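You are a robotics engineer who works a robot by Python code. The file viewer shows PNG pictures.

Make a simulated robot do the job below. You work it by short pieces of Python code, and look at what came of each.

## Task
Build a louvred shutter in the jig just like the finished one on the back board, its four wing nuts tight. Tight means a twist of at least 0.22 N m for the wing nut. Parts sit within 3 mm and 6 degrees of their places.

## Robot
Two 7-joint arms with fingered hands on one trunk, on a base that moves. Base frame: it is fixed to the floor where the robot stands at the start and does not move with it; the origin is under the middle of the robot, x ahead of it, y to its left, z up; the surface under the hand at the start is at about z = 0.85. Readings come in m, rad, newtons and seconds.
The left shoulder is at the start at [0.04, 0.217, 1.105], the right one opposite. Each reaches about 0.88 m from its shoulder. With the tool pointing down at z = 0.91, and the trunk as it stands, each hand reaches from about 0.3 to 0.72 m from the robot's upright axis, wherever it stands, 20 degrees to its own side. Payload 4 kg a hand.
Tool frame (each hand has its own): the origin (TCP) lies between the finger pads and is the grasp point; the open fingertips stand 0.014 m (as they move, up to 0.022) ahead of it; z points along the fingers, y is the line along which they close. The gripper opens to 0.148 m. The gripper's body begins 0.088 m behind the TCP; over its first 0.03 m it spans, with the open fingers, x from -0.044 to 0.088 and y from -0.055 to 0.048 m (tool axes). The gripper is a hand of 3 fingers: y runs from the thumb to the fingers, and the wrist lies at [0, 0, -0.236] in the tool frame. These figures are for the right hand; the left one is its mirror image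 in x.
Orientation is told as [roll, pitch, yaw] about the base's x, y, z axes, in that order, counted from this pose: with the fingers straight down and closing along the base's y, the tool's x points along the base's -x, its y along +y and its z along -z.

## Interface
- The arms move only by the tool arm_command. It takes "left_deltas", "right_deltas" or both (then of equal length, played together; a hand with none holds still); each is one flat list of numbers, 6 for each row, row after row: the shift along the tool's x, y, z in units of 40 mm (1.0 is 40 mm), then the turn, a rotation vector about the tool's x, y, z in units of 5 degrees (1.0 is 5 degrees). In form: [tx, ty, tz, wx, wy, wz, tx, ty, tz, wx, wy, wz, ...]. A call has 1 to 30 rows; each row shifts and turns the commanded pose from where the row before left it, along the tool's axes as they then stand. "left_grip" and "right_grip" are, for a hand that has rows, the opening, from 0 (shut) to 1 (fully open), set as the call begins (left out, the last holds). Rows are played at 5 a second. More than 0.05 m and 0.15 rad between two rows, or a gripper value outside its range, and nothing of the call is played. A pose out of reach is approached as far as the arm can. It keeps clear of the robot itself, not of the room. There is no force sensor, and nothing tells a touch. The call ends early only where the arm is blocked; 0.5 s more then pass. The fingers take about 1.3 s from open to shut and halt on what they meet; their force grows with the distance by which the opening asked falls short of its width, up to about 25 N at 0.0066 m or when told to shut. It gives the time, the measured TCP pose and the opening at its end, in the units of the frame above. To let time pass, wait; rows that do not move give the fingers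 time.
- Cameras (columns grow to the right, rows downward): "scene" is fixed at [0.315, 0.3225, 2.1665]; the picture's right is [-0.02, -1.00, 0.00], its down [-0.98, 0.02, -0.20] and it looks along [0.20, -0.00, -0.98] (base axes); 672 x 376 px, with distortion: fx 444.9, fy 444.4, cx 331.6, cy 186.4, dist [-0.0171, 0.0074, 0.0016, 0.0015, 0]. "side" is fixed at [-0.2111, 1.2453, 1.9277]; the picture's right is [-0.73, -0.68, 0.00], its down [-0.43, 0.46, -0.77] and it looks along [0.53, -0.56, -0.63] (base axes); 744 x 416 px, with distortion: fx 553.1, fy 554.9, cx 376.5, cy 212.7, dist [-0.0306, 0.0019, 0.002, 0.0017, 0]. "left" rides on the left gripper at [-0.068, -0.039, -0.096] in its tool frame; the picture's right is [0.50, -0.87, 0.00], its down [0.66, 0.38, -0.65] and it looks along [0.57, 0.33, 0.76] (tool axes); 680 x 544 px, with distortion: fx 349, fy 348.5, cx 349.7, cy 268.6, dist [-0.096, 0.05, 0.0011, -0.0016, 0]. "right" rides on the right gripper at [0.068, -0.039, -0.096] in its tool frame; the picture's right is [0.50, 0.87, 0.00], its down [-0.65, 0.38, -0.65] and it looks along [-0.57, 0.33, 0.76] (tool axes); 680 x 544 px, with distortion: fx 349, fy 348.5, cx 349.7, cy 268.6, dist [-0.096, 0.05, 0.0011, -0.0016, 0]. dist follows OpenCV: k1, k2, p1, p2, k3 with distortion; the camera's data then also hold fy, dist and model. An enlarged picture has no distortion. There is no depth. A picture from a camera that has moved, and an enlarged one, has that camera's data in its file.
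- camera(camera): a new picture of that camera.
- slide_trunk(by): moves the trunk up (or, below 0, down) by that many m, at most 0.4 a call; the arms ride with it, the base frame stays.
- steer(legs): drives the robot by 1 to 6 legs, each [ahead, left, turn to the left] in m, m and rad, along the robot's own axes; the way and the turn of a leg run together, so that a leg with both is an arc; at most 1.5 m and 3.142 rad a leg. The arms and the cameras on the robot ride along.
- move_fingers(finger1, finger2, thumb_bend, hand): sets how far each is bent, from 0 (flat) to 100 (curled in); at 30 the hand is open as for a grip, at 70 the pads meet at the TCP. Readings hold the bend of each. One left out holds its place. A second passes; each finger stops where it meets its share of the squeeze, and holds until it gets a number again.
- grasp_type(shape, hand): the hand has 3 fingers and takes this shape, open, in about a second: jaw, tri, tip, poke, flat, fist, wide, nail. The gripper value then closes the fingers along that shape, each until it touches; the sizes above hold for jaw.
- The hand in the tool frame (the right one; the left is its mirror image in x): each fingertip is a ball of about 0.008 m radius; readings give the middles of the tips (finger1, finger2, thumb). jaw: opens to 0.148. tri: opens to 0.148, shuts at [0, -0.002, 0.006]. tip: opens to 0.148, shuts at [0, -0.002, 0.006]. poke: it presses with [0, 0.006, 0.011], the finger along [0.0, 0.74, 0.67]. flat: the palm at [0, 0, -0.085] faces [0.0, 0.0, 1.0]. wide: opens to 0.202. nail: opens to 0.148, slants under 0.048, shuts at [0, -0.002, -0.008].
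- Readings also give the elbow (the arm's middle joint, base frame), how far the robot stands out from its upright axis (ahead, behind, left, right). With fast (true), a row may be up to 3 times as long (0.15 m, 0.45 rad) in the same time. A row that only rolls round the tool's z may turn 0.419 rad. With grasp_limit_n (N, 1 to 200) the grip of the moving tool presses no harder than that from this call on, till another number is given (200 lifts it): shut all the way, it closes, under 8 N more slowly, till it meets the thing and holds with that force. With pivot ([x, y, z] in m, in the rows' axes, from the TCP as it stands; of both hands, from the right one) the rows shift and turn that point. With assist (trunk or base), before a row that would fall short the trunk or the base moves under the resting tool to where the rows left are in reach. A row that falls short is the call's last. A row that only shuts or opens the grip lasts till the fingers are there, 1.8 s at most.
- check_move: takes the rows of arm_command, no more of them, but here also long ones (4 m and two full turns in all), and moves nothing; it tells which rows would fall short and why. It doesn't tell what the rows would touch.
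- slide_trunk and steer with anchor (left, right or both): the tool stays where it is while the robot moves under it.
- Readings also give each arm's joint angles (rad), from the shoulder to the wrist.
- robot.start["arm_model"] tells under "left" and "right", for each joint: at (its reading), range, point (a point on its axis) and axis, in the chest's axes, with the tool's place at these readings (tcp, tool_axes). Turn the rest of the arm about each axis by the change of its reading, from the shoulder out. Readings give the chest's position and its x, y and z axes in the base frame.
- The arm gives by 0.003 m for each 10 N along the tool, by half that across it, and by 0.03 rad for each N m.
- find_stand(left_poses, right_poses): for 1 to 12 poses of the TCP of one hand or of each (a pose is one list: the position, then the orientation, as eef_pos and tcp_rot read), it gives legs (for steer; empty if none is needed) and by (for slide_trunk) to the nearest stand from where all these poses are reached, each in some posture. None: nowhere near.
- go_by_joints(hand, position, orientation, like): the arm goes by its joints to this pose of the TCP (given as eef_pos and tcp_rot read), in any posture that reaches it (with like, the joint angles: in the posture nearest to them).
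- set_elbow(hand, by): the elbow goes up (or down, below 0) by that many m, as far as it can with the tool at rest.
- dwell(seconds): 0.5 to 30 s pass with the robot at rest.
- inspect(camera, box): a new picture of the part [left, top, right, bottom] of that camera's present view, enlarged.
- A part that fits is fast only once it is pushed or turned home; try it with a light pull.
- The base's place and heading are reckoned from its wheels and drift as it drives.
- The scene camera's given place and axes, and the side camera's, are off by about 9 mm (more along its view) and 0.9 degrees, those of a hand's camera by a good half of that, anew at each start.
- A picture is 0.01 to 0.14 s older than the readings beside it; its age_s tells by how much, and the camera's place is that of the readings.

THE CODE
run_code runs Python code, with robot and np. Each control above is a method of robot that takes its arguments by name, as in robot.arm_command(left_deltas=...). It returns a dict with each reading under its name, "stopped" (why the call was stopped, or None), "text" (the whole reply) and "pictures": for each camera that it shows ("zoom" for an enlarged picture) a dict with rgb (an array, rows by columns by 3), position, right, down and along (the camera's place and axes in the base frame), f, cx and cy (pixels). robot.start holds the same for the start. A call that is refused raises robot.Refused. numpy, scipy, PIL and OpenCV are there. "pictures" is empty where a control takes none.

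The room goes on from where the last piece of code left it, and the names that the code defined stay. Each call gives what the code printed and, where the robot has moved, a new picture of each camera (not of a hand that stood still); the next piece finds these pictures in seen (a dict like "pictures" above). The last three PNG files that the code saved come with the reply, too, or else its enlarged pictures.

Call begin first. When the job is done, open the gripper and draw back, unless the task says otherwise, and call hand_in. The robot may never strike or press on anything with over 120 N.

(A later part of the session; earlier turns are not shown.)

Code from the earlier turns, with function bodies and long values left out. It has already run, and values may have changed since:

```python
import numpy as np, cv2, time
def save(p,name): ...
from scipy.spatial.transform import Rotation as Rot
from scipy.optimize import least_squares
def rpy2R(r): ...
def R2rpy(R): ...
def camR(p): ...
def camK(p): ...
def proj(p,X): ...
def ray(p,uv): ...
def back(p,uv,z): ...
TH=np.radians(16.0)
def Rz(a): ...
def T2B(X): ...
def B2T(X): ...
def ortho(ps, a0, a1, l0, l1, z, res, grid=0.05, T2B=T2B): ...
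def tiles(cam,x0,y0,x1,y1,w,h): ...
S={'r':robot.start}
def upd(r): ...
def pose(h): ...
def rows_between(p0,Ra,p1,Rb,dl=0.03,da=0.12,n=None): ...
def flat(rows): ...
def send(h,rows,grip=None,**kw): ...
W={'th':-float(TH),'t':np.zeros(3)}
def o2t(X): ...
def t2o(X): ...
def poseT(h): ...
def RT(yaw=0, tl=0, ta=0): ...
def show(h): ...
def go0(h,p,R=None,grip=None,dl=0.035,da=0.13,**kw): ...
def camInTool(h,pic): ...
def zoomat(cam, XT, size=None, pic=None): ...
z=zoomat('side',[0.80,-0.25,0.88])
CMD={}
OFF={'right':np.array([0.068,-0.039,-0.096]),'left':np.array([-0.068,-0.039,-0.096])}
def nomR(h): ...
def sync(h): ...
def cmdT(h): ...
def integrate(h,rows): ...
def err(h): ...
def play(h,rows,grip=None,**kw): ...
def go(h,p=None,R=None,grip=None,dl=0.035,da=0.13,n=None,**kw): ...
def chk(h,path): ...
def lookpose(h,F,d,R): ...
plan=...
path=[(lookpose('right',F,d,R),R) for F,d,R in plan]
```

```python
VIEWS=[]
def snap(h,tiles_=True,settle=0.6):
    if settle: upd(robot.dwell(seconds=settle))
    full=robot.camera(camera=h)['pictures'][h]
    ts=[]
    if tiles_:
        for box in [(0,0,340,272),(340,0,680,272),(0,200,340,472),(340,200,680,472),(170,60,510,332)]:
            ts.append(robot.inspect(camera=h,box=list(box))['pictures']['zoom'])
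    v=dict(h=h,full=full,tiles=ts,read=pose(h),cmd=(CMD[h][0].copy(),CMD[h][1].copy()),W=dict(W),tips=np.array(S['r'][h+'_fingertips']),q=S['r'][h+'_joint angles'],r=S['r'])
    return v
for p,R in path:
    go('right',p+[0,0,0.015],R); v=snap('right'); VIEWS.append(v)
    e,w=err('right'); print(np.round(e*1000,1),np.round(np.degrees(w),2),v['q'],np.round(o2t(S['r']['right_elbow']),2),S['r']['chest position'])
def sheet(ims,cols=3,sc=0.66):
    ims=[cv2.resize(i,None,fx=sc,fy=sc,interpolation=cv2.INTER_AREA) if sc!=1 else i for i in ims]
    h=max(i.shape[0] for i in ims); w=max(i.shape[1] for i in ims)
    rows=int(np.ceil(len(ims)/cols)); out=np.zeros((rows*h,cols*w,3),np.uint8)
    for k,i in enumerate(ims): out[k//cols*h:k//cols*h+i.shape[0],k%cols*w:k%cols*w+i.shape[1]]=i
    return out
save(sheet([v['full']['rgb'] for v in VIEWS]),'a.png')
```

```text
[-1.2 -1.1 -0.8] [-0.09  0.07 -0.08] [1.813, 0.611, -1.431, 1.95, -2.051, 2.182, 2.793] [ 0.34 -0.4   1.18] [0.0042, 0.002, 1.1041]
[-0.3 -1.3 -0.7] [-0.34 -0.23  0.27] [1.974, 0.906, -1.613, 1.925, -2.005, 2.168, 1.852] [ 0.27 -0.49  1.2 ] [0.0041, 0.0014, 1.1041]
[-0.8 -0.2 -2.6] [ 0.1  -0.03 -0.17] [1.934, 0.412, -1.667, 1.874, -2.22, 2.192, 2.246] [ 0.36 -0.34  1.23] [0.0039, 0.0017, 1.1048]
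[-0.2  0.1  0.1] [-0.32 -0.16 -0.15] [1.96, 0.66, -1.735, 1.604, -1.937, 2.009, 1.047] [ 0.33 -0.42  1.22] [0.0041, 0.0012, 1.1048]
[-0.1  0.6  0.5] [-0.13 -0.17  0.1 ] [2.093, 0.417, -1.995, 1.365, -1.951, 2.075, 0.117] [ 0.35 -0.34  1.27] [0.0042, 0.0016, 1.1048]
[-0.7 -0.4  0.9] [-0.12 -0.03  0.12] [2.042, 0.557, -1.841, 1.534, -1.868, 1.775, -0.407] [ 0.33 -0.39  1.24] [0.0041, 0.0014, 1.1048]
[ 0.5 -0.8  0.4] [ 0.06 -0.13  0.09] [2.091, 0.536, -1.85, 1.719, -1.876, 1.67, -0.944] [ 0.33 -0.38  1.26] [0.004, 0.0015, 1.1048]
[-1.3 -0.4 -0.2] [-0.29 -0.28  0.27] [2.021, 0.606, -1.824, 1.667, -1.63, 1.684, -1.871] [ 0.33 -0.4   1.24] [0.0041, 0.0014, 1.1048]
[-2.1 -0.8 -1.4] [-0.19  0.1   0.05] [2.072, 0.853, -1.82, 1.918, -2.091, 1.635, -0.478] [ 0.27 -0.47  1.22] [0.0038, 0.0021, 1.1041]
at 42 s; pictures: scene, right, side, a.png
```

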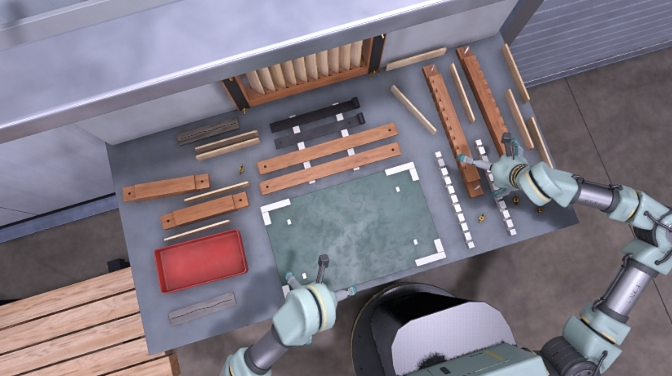

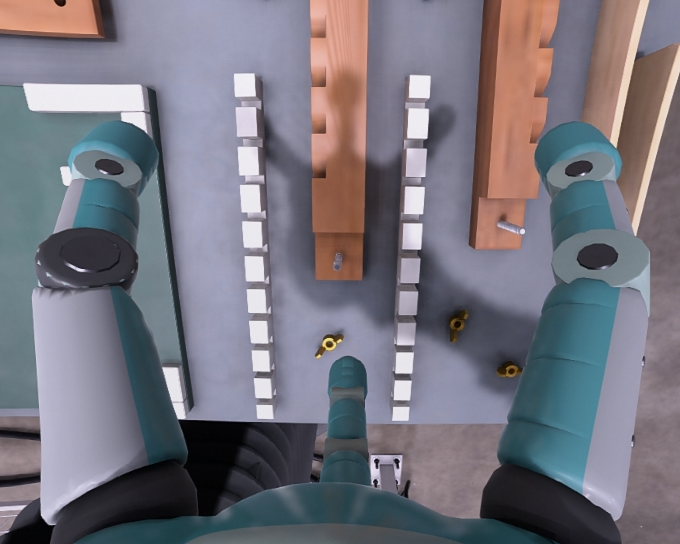

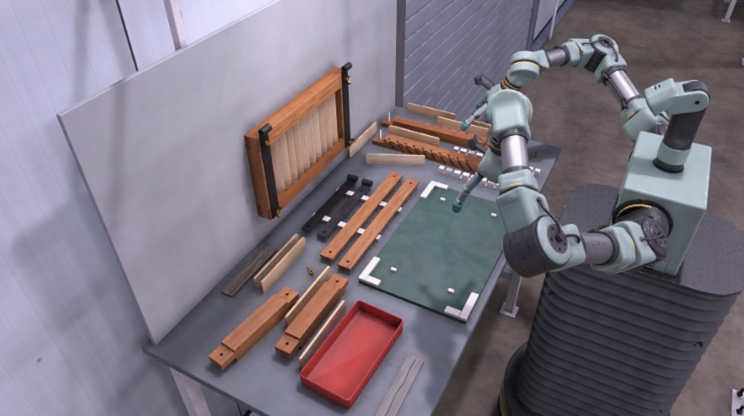

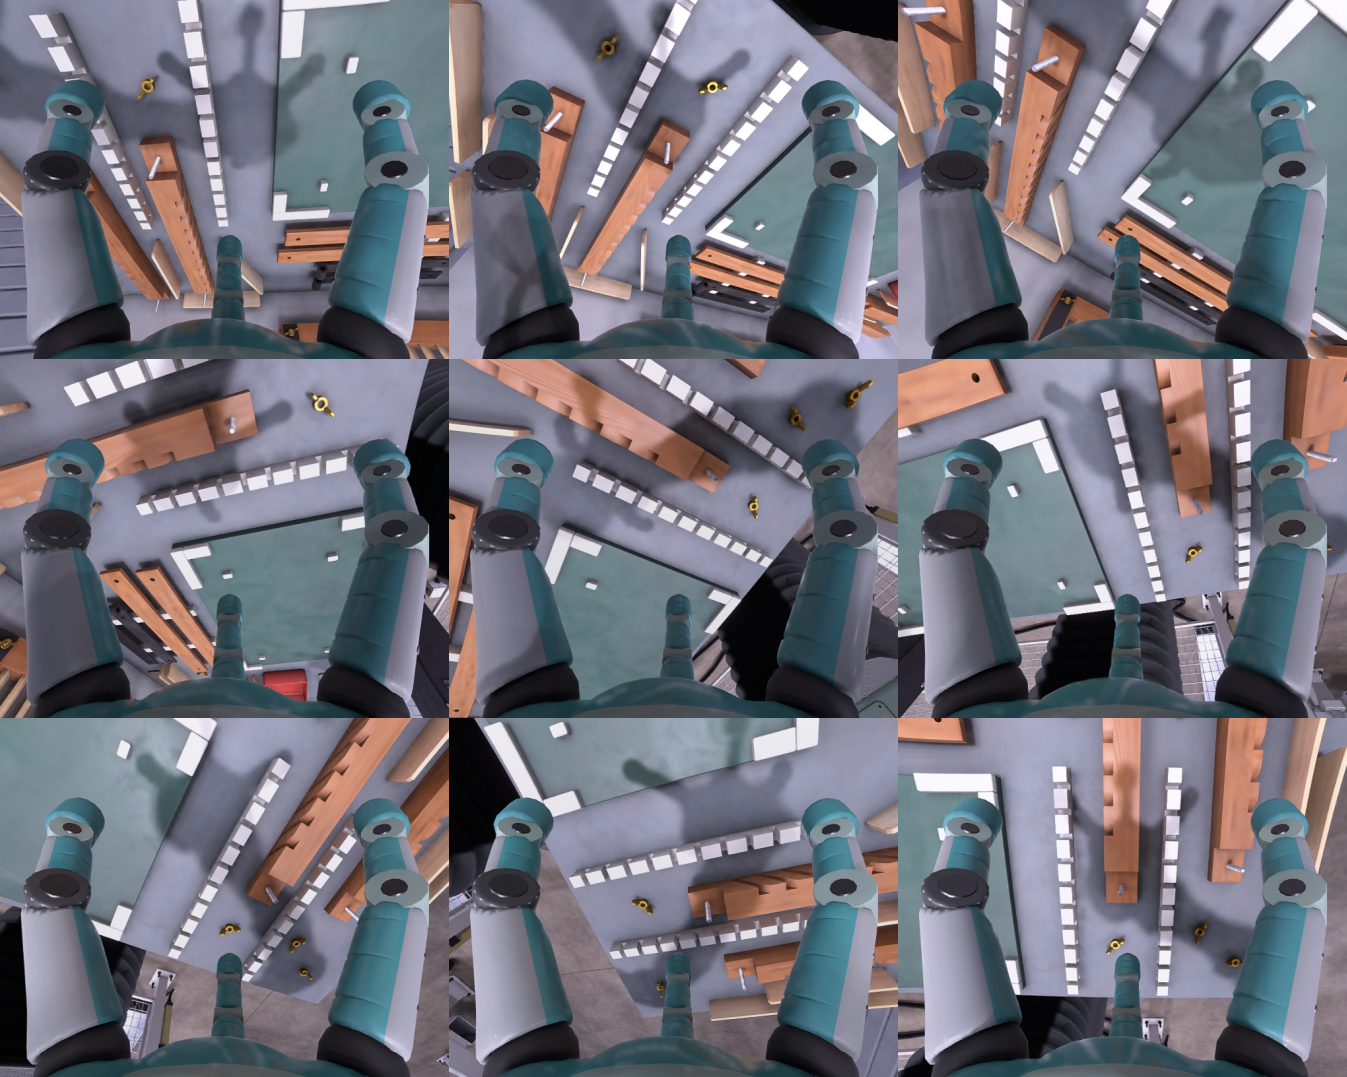

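```python
plan=[([0.45,0.33,0.86],0.32,RT(0,0,0)),([0.5,0.33,0.86],0.32,RT(-50,0,0)),([0.55,0.3,0.86],0.33,RT(60,-20,0)),([0.5,-0.12,0.86],0.33,RT(100,0,0)),([0.55,-0.15,0.86],0.33,RT(140,0,0)),
([0.6,-0.1,0.86],0.33,RT(180,0,0)),([0.52,-0.13,0.86],0.3,RT(130,0,15)),([0.68,0.33,0.86],0.33,RT(200,0,0)),([0.68,0.42,0.86],0.33,RT(240,0,0)),([0.66,0.38,0.86],0.33,RT(170,0,20))]
pathL=[(lookpose('left',F,d,R),R) for F,d,R in plan]
for p,R in pathL: print(np.round(p,3))
print(chk('right',[([0.35,-0.48,1.15],RT(90))]))
go('right',[0.5,-0.3,1.12],RT(120)); go('right',[0.33,-0.48,1.15],RT(90)); show('right')
print(chk('left',pathL))
```

```text
[0.563 0.264 1.006]
[0.523 0.201 1.006]
[0.609 0.369 1.045]
[0.547 0.009 1.014]
[ 0.503 -0.021  1.014]
[ 0.481 -0.031  1.014]
[ 0.5   -0.052  1.017]
[0.545 0.354 1.014]
[0.561 0.351 1.014]
[0.555 0.411 1.035]
every row is in reach
right fingertips at the last pose, as now bent (base frame): [[0.449, -0.445, 1.144], [0.409, -0.309, 1.144], [0.547, -0.343, 1.144]]
right [ 0.3296 -0.4818  1.1487] [-0.23  0.11 90.05] q [2.957, 1.194, -2.403, 1.676, -2.267, 2.717, -0.777] op 0.1479
every row is in reach
left fingertips at the last pose, as now bent (base frame): [[0.351, 0.502, 1.022], [0.492, 0.519, 1.014], [0.411, 0.626, 1.06]]
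at 47 s; pictures: scene, right, side
```

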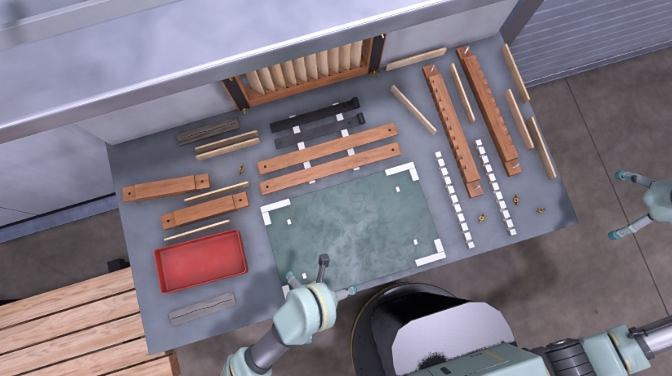

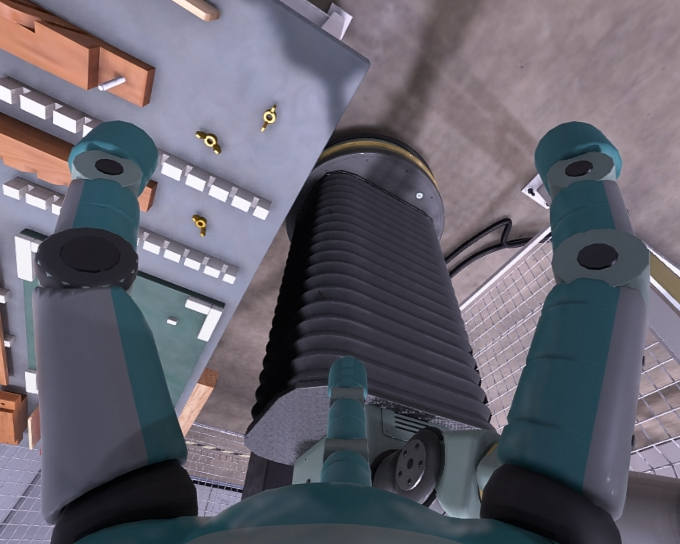

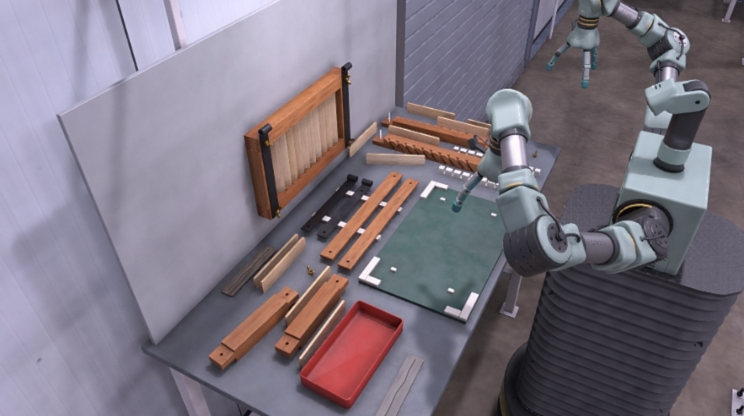

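```python
for p,R in pathL:
    go('left',p,R); v=snap('left'); VIEWS.append(v)
    e,w=err('left'); print(np.round(e*1000,1),np.round(np.degrees(w),2),v['q'],np.round(o2t(S['r']['left_elbow']),2))
save(sheet([v['full']['rgb'] for v in VIEWS[9:]],4,0.55),'a.png')
go('left',[0.45,0.45,1.1],RT(120)); 
print(chk('left',[([0.22,0.58,1.08],RT(60))]))
```

```text
!! off by [-3.5 -0.2  3.8] [ 0.3 -0.1 -0.2]
[]
[-3.3 -0.1  3.6] [ 0.34 -0.06 -0.07] [1.892, 0.674, -1.662, 1.379, -2.093, 2.14, -1.6] [0.33 0.42 1.2 ]
[-1.4 -0.8  2.6] [ 0.28 -0.06  0.31] [1.932, 0.635, -1.689, 1.588, -1.974, 2.047, -2.176] [0.33 0.41 1.21]
[ 0.7 -0.5  3.4] [-0.03  0.04  0.06] [1.827, 0.88, -1.442, 1.398, -2.288, 1.976, -0.658] [0.29 0.48 1.17]
[-1.2 -1.9  2.7] [0.11 0.02 0.02] [1.74, 0.136, -1.346, 1.23, -2.377, 2.361, 0.415] [0.4  0.24 1.17]
[-0.4 -0.9  1.8] [0.52 0.09 0.07] [1.71, 0.106, -1.293, 1.381, -2.407, 2.417, 1.26] [0.4  0.23 1.17]
[-0.6 -0.2  2.9] [ 0.4  -0.06  0.02] [1.716, 0.101, -1.293, 1.461, -2.368, 2.4, 2.058] [0.4  0.22 1.17]
[ 0.7 -0.8  2.7] [0.41 0.18 0.01] [1.927, -0.127, -1.667, 1.115, -2.159, 2.353, 1.042] [0.38 0.14 1.23]
[-3.4  1.4  3. ] [0.09 0.09 0.13] [1.855, 0.846, -1.555, 1.375, -2.276, 2.309, 1.625] [0.29 0.47 1.18]
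[-1.1 -0.9  2.1] [-0.1   0.06  0.18] [1.794, 0.796, -1.461, 1.29, -2.388, 2.379, 2.239] [0.31 0.46 1.17]
[-1.3 -0.6  2.1] [0.23 0.05 0.19] [2.068, 0.754, -1.939, 1.339, -2.363, 2.283, 1.052] [0.3  0.45 1.23]
left hand would fall short: row 2 (row 2: joint 1, 6 at its end (1 is at the shoulder); short by 0.117 m and 0.454 rad; another posture of the arm reaches the last pose; with assist the robot looks for a place from which the rows are in reach)
left fingertips at the last pose, as now bent (base frame): [[0.027, 0.695, 1.077], [-0.007, 0.557, 1.077], [0.129, 0.597, 1.077]]
at 79 s; pictures: scene, left, side, a.png
```

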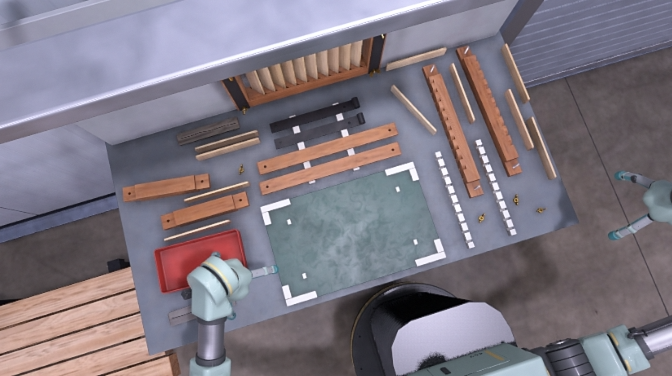

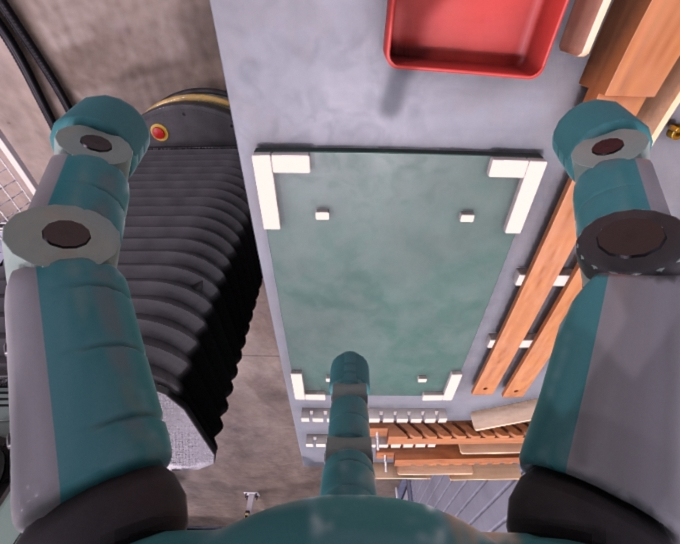

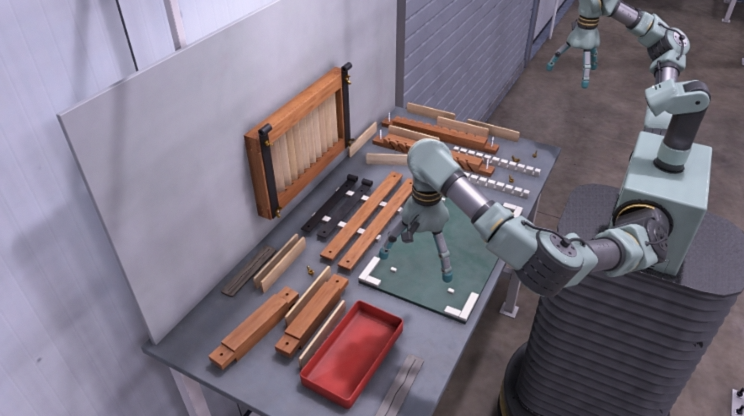

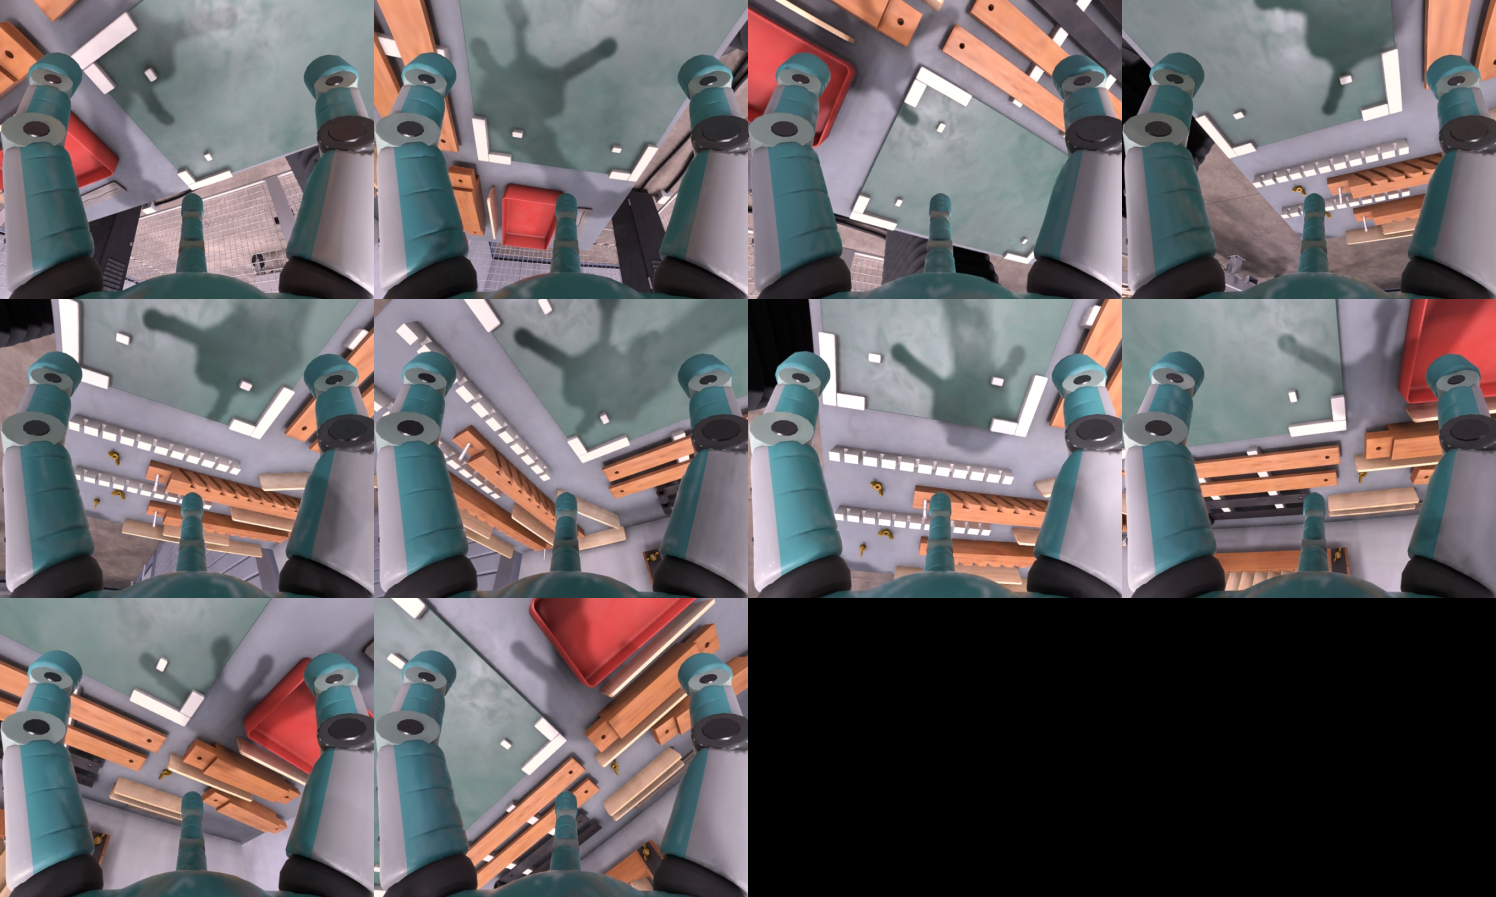

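```python
tlS=tiles('scene',110,25,580,325,168,94); tlD=tiles('side',190,85,570,416,186,104)
print(len(tlS),len(tlD))
class Shot:
    def __init__(s,name,pics,pos,Rc): s.name=name; s.pics=pics; s.pos=np.array(pos,float); s.Rc=np.array(Rc,float)
    def pic(s,i):
        p=dict(s.pics[i]); p['position']=s.pos; p['right'],p['down'],p['along']=s.Rc.T; return p
    def all(s): return [s.pic(i) for i in range(len(s.pics))]
def givenT(p,Wd=None):
    Wd=Wd or W
    return Rz(Wd['th'])@p['position']+Wd['t'], Rz(Wd['th'])@camR(p)
W0={'th':-float(TH),'t':np.zeros(3)}
SH=[Shot('scene',tlS,*givenT(tlS[0],W0)),Shot('side',tlD,*givenT(tlD[0],W0))]
for v in VIEWS: 
    s=Shot(v['h'],v['tiles'],*givenT(v['full'],v['W'])); s.v=v; SH.append(s)
ident=lambda X:X
def patch(p,c,half=0.016,res=0.0002):
    return ortho([p],c[0]-half,c[0]+half,c[1]-half,c[1]+half,c[2],res,grid=0,T2B=ident)
# hand masks (full-picture pixel coordinates) for the open jaw
def handmask(h):
    ims=np.array([v['full']['rgb'] for v in VIEWS if v['h']==h]).astype(np.float32)
    m=np.zeros((544,680),np.uint8)
    if h=='right': polys=[[(62,150),(95,115),(150,120),(165,170),(145,260),(175,380),(205,500),(330,475),(322,360),(350,348),(375,370),(378,478),(478,500),(500,420),(545,285),(548,210),(528,150),(560,115),(620,130),(660,260),(650,400),(630,544),(30,544),(25,280)]]
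    else: polys=[[(45,130),(70,90),(135,95),(158,135),(130,240),(160,380),(195,510),(318,490),(325,360),(350,345),(375,360),(382,492),(503,505),(520,450),(572,270),(570,200),(546,140),(580,93),(650,105),(680,230),(680,544),(0,544),(0,220)]]
    cv2.fillPoly(m,[np.array(p) for p in polys],1); return m.astype(bool)
MASK={h:handmask(h) for h in('right','left')}
PTS={'b1':[0.583,0.297,0.862],'b2':[0.583,-0.041,0.862],'b3':[0.418,-0.041,0.862],'b4':[0.418,0.297,0.862],
'h1':[0.699,0.331,0.875],'h2':[0.699,-0.063,0.875],'h3':[0.760,0.320,0.875],'h4':[0.760,-0.073,0.875],'h5':[0.683,0.416,0.88],'h6':[0.769,0.511,0.88],'h7':[0.685,0.633,0.88],'h8':[0.797,0.726,0.88]}
def inview(s,i,X,mg=10):
    p=s.pic(i); X=np.atleast_2d(X); Xc=(X-s.pos)@s.Rc; uv=proj(p,X); h,w=p['rgb'].shape[:2]
    ok=(Xc[:,2]>0.02)&(uv[:,0]>mg)&(uv[:,0]<w-mg)&(uv[:,1]>mg)&(uv[:,1]<h-mg)&(np.hypot(Xc[:,0],Xc[:,1])<1.6*Xc[:,2])
    m=getattr(s,'mask',MASK.get(s.name))
    if m is not None:
        f=dict(robot.start['pictures'][s.name]); f['position']=s.pos; f['right'],f['down'],f['along']=s.Rc.T
        u=np.round(proj(f,X)).astype(int); u[:,0]=np.clip(u[:,0],0,679); u[:,1]=np.clip(u[:,1],0,543)
        ok&=~m[u[:,1],u[:,0]]
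    return ok
def detect(s,name,c,half=0.016):
    c=np.array(c)
    if s.name in MASK and np.linalg.norm(c-s.pos)>0.45: return None
    corners=c+np.array([[1,1,0],[1,-1,0],[-1,1,0],[-1,-1,0],[0,0,0]])*half*0.8
    for i in range(len(s.pics)):
        if inview(s,i,corners,2).all(): break
    else: return None
    res=0.0002; im=patch(s.pic(i),c,half,res).astype(np.float32); g=cv2.GaussianBlur(im,(0,0),1)
    if name[0]=='b': v=g[...,0]; m=(v>np.median(v)+0.35*(v.max()-np.median(v))); lo,hi=80,500
    else: v=g[...,0]; m=v<0.62*np.median(v); lo,hi=20,90
    n,lab,st,ce=cv2.connectedComponentsWithStats(m.astype(np.uint8)); best=None
    for k in range(1,n):
        x,y,w,h,a=st[k]; a=a*0.04
        if lo<a<hi and x>0 and y>0 and x+w<m.shape[1] and y+h<m.shape[0]:
            d=np.hypot(*(ce[k]-m.shape[0]/2))
            if best is None or d<best[0]: best=(d,ce[k])
    if best is None: return None
    X=np.array([c[0]+half-best[1][1]*res,c[1]+half-best[1][0]*res,c[2]])
    d=(X-s.pos)@s.Rc; return d[:2]/d[2], X, im.astype(np.uint8)
OBS=[]
for k,s in enumerate(SH):
    out=[]
    for n,c in PTS.items():
        o=detect(s,n,c,0.024 if k<2 else 0.02)
        if o: OBS.append((k,n,o[0])); out.append('%s(%.0f,%.0f)'%(n,*((o[1]-c)[:2]*1000)))
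    print(k,s.name,' '.join(out))
```

```text
12 12
0 scene b1(-0,-1) b2(-1,-0) b3(1,0) b4(1,-0) h1(1,-2) h2(1,-1) h3(1,-1) h4(2,-1) h6(2,-1) h7(0,-1) h8(2,-1)
1 side b1(-1,-7) b4(-2,-5) h1(1,2) h3(2,2) h4(-2,-8) h6(7,-0) h7(5,5) h8(10,6)
2 right h2(-0,16)
3 right 
4 right 
5 right 
6 right 
7 right 
8 right 
9 right b3(-8,15)
10 right 
11 left 
12 left 
13 left 
14 left 
15 left 
16 left 
17 left 
18 left 
19 left 
20 left
at 79 s; pictures: 267_zoom.png, 268_zoom.png, 269_zoom.png
```

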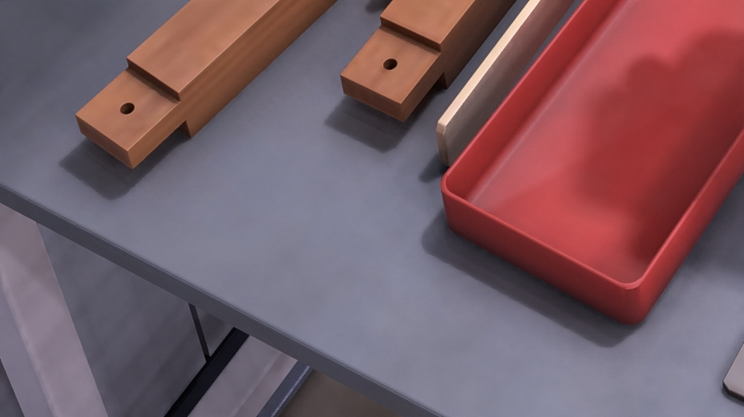

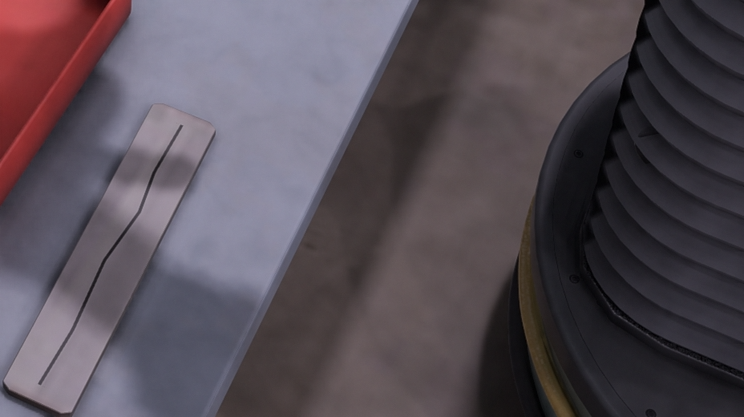

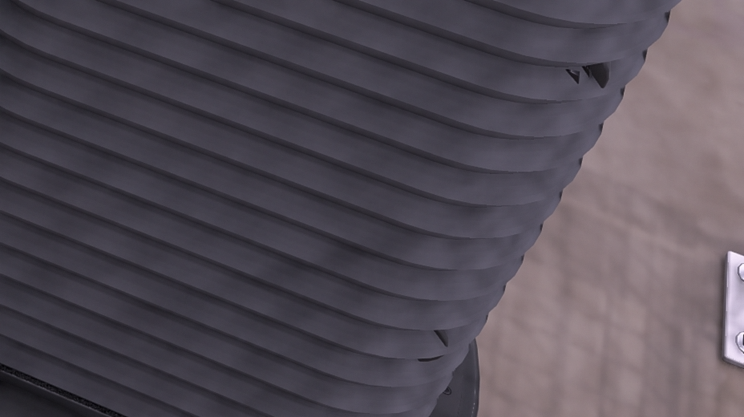

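```python
ims=[]
for k in (2,6,7,9,14,17):
    s=SH[k]; ims.append(ortho(s.all(),0.33,0.80,-0.38,0.08,0.862,0.001,T2B=ident))
save(sheet(ims,3,1),'a.png')
```

```text
at 79 s; pictures: a.png
```

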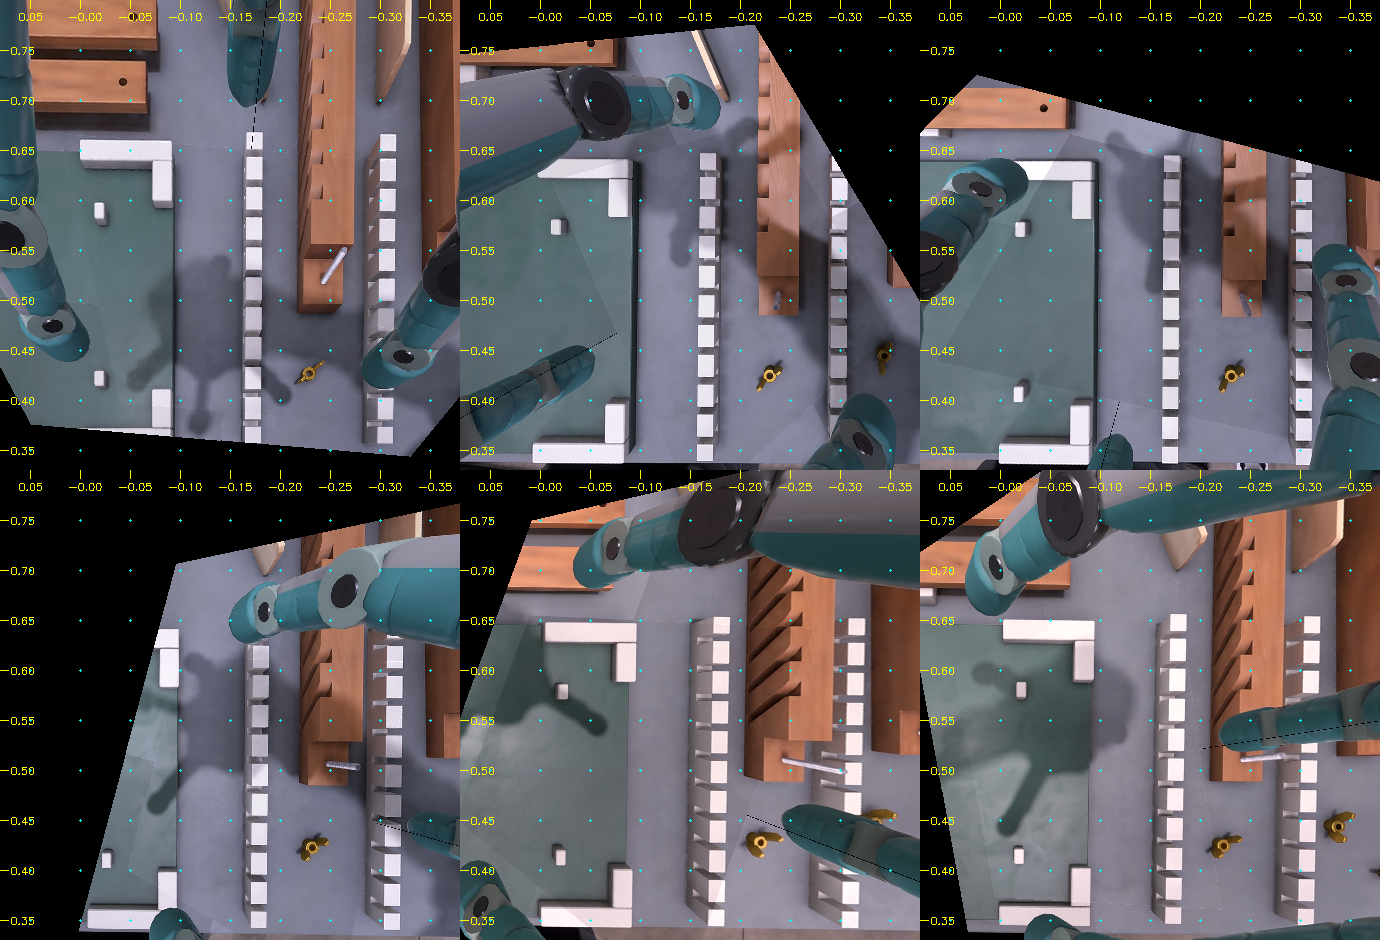

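```python
OBS=[]
for k,s in enumerate(SH):
    out=[]
    for n,c in PTS.items():
        c=np.array(c)+([0,0,0] if k<2 else [-0.003,0.02,0])
        o=detect(s,n,c,0.02 if k<2 else 0.018) or detect(s,n,c,0.024) or detect(s,n,c,0.013)
        if o: OBS.append((k,n,o[0])); out.append('%s(%.0f,%.0f)'%(n,*((o[1]-c)[:2]*1000)))
    print(k,s.name,' '.join(out))
names=list(PTS)
for s in SH: s.pos0,s.Rc0=s.pos.copy(),s.Rc.copy()
def ex(w): return Rot.from_rotvec(w).as_matrix()
def camposes(x):
    # x: scene6, side6, right6, left6, then per hand view 6
    out=[]
    for k,s in enumerate(SH):
        j={'scene':0,'side':1,'right':2,'left':3}[s.name]*6
        pos=s.pos0+s.Rc0@x[j:j+3]; Rc=s.Rc0@ex(x[j+3:j+6])
        if k>=2:
            d=x[24+(k-2)*6:30+(k-2)*6]; pos=pos+d[:3]; Rc=ex(d[3:])@Rc
        out.append((pos,Rc))
    return out
NC=24+6*(len(SH)-2)
def priors(x):
    sg=np.r_[[0.01]*3,[0.02]*3,[0.01]*3,[0.02]*3,[0.006]*3,[0.01]*3,[0.006]*3,[0.01]*3,np.tile([0.0008]*3+[0.002]*3,len(SH)-2)]
    return x[:NC]/sg
def resP(x):
    cp=camposes(x); P=x[NC:].reshape(-1,3); r=[]
    for k,n,uv in OBS:
        d=(P[names.index(n)]-cp[k][0])@cp[k][1]; r+=list((d[:2]/d[2]-uv)*d[2]/0.0004)
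    return np.r_[r,priors(x),(P-np.array([PTS[n] for n in names])).ravel()/0.05]
x0=np.r_[np.zeros(NC),np.array([PTS[n] for n in names]).ravel()]
sol=least_squares(resP,x0,loss='soft_l1',f_scale=2,x_scale=0.001); x=sol.x
print(np.round(x[:24].reshape(4,6)*1000,1)); 
for n,p in zip(names,x[NC:].reshape(-1,3)): print(n,np.round(p,4))
rr=resP(x)[:2*len(OBS)].reshape(-1,2)*0.4; print('rms mm',rr.std(), [(o[0],o[1],np.round(e,1)) for o,e in zip(OBS,rr) if np.hypot(*e)>1])
for s,(p,Rc) in zip(SH,camposes(x)): s.pos,s.Rc=p,Rc
xP=x
```

```text
0 scene b1(-0,-1) b2(-1,-0) b3(1,0) b4(1,-0) h1(1,-2) h2(1,-1) h3(1,-1) h4(2,-1) h5(0,-1) h6(2,-1) h7(0,-1) h8(2,-1)
1 side b1(-1,-7) b4(-2,-5) h1(1,2) h2(-4,-7) h3(2,2) h4(-2,-8) h5(3,-2) h6(7,-0) h7(5,5) h8(10,6)
2 right b2(10,2) b3(7,2) h2(3,-4)
3 right b2(9,12)
4 right b2(8,4)
5 right b3(-0,14) h2(-1,-2)
6 right b2(-7,6)
7 right b3(-9,3)
8 right 
9 right 
10 right 
11 left b1(1,-1) b4(0,1)
12 left b1(0,-1) b4(-0,2)
13 left b1(2,-4) b4(2,-1) h1(7,-3) h5(7,-3)
14 left b2(-1,-2) b3(-2,1)
15 left b2(2,-1) b3(-0,1)
16 left b2(1,-0) h2(-4,-2) h4(-5,-3)
17 left b2(1,0) b3(-1,2)
18 left b1(2,0) h1(-1,-0) h3(-1,0) h5(5,0)
19 left b1(0,-1) h1(-2,-3) h3(-3,-2) h5(3,-1) h6(7,-1)
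20 left b1(1,0) h1(1,2) h3(1,2) h5(5,1) h6(11,3)
[[  0.3  -1.  -10.3  -5.6 -13.1   8.1]
 [  2.6   7.8   4.   -3.   -8.1   2.4]
 [  2.1  -0.9  -7.2   7.5  -8.3  -2.4]
 [  0.3   1.6  -1.2  -3.3  -3.9  -7.3]]
b1 [0.581  0.3159 0.8684]
b2 [ 0.5778 -0.0218  0.8695]
b3 [ 0.4146 -0.0204  0.8695]
b4 [0.4174 0.3173 0.8684]
h1 [0.7017 0.349  0.8716]
h2 [ 0.6979 -0.0468  0.8724]
h3 [0.7636 0.3384 0.8717]
h4 [ 0.7599 -0.0575  0.8723]
h5 [0.6839 0.4344 0.8836]
h6 [0.7733 0.53   0.8836]
h7 [0.6881 0.6546 0.8832]
h8 [0.8034 0.7481 0.8836]
rms mm 0.05698596415203519 []
at 79 s; pictures: none, as the robot has not moved
```

```python
def plane(ps,O,e1,e2,r1,r2,res,grid=0.01,lab=2):
    # picture of a plane: right = e1, up = e2; r1, r2 ranges
    O,e1,e2=[np.array(v,float) for v in (O,e1,e2)]
    U=np.arange(r1[0],r1[1],res); V=np.arange(r2[1],r2[0],-res); UU,VV=np.meshgrid(U,V)
    X=O+UU.reshape(-1,1)*e1+VV.reshape(-1,1)*e2
    out=np.zeros(UU.shape+(3,),np.uint8)
    for p in ps:
        uv=proj(p,X).astype(np.float32).reshape(UU.shape+(2,)); dep=((X-p['position'])@camR(p))
        front=((dep[:,2]>0.01)&(np.hypot(dep[:,0],dep[:,1])<1.6*dep[:,2])).reshape(UU.shape)
        h,w=p['rgb'].shape[:2]
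        m=(uv[...,0]>=0)&(uv[...,0]<w-1)&(uv[...,1]>=0)&(uv[...,1]<h-1)&front
        im=cv2.remap(p['rgb'],uv[...,0],uv[...,1],cv2.INTER_CUBIC); out[m]=im[m]
    if grid:
        us=np.arange(np.ceil(r1[0]/grid-1e-6),r1[1]/grid).astype(int); vs=np.arange(np.ceil(r2[0]/grid-1e-6),r2[1]/grid).astype(int)
        for iu in us:
            x=int(round((iu*grid-r1[0])/res))
            if iu%lab==0: cv2.putText(out,'%d'%round(iu*grid*1000),(x-12,12),0,0.38,(255,255,0),1)
            for iv in vs:
                y=int(round((r2[1]-iv*grid)/res)); cv2.line(out,(x-2,y),(x+2,y),(0,255,255),1); cv2.line(out,(x,y-2),(x,y+2),(0,255,255),1)
        for iv in vs:
            y=int(round((r2[1]-iv*grid)/res))
            if iv%min(lab,2)==0: cv2.putText(out,'%d'%round(iv*grid*1000),(2,y+4),0,0.38,(255,255,0),1)
    return out
ims=[plane(SH[k].all(),[0,-0.2175,0],[1,0,0],[0,0,1],(0.47,0.80),(0.84,0.93),0.00025) for k in (1,9,14,17)]
save(sheet(ims,1,1),'a.png')
ims=[plane(SH[k].all(),[0,0,0.892],[1,0,0],[0,1,0],(0.47,0.80),(-0.28,-0.20),0.00025) for k in (0,2,5,10)]
save(sheet(ims,1,1),'b.png')
```

```text
at 79 s; pictures: a.png, b.png
```

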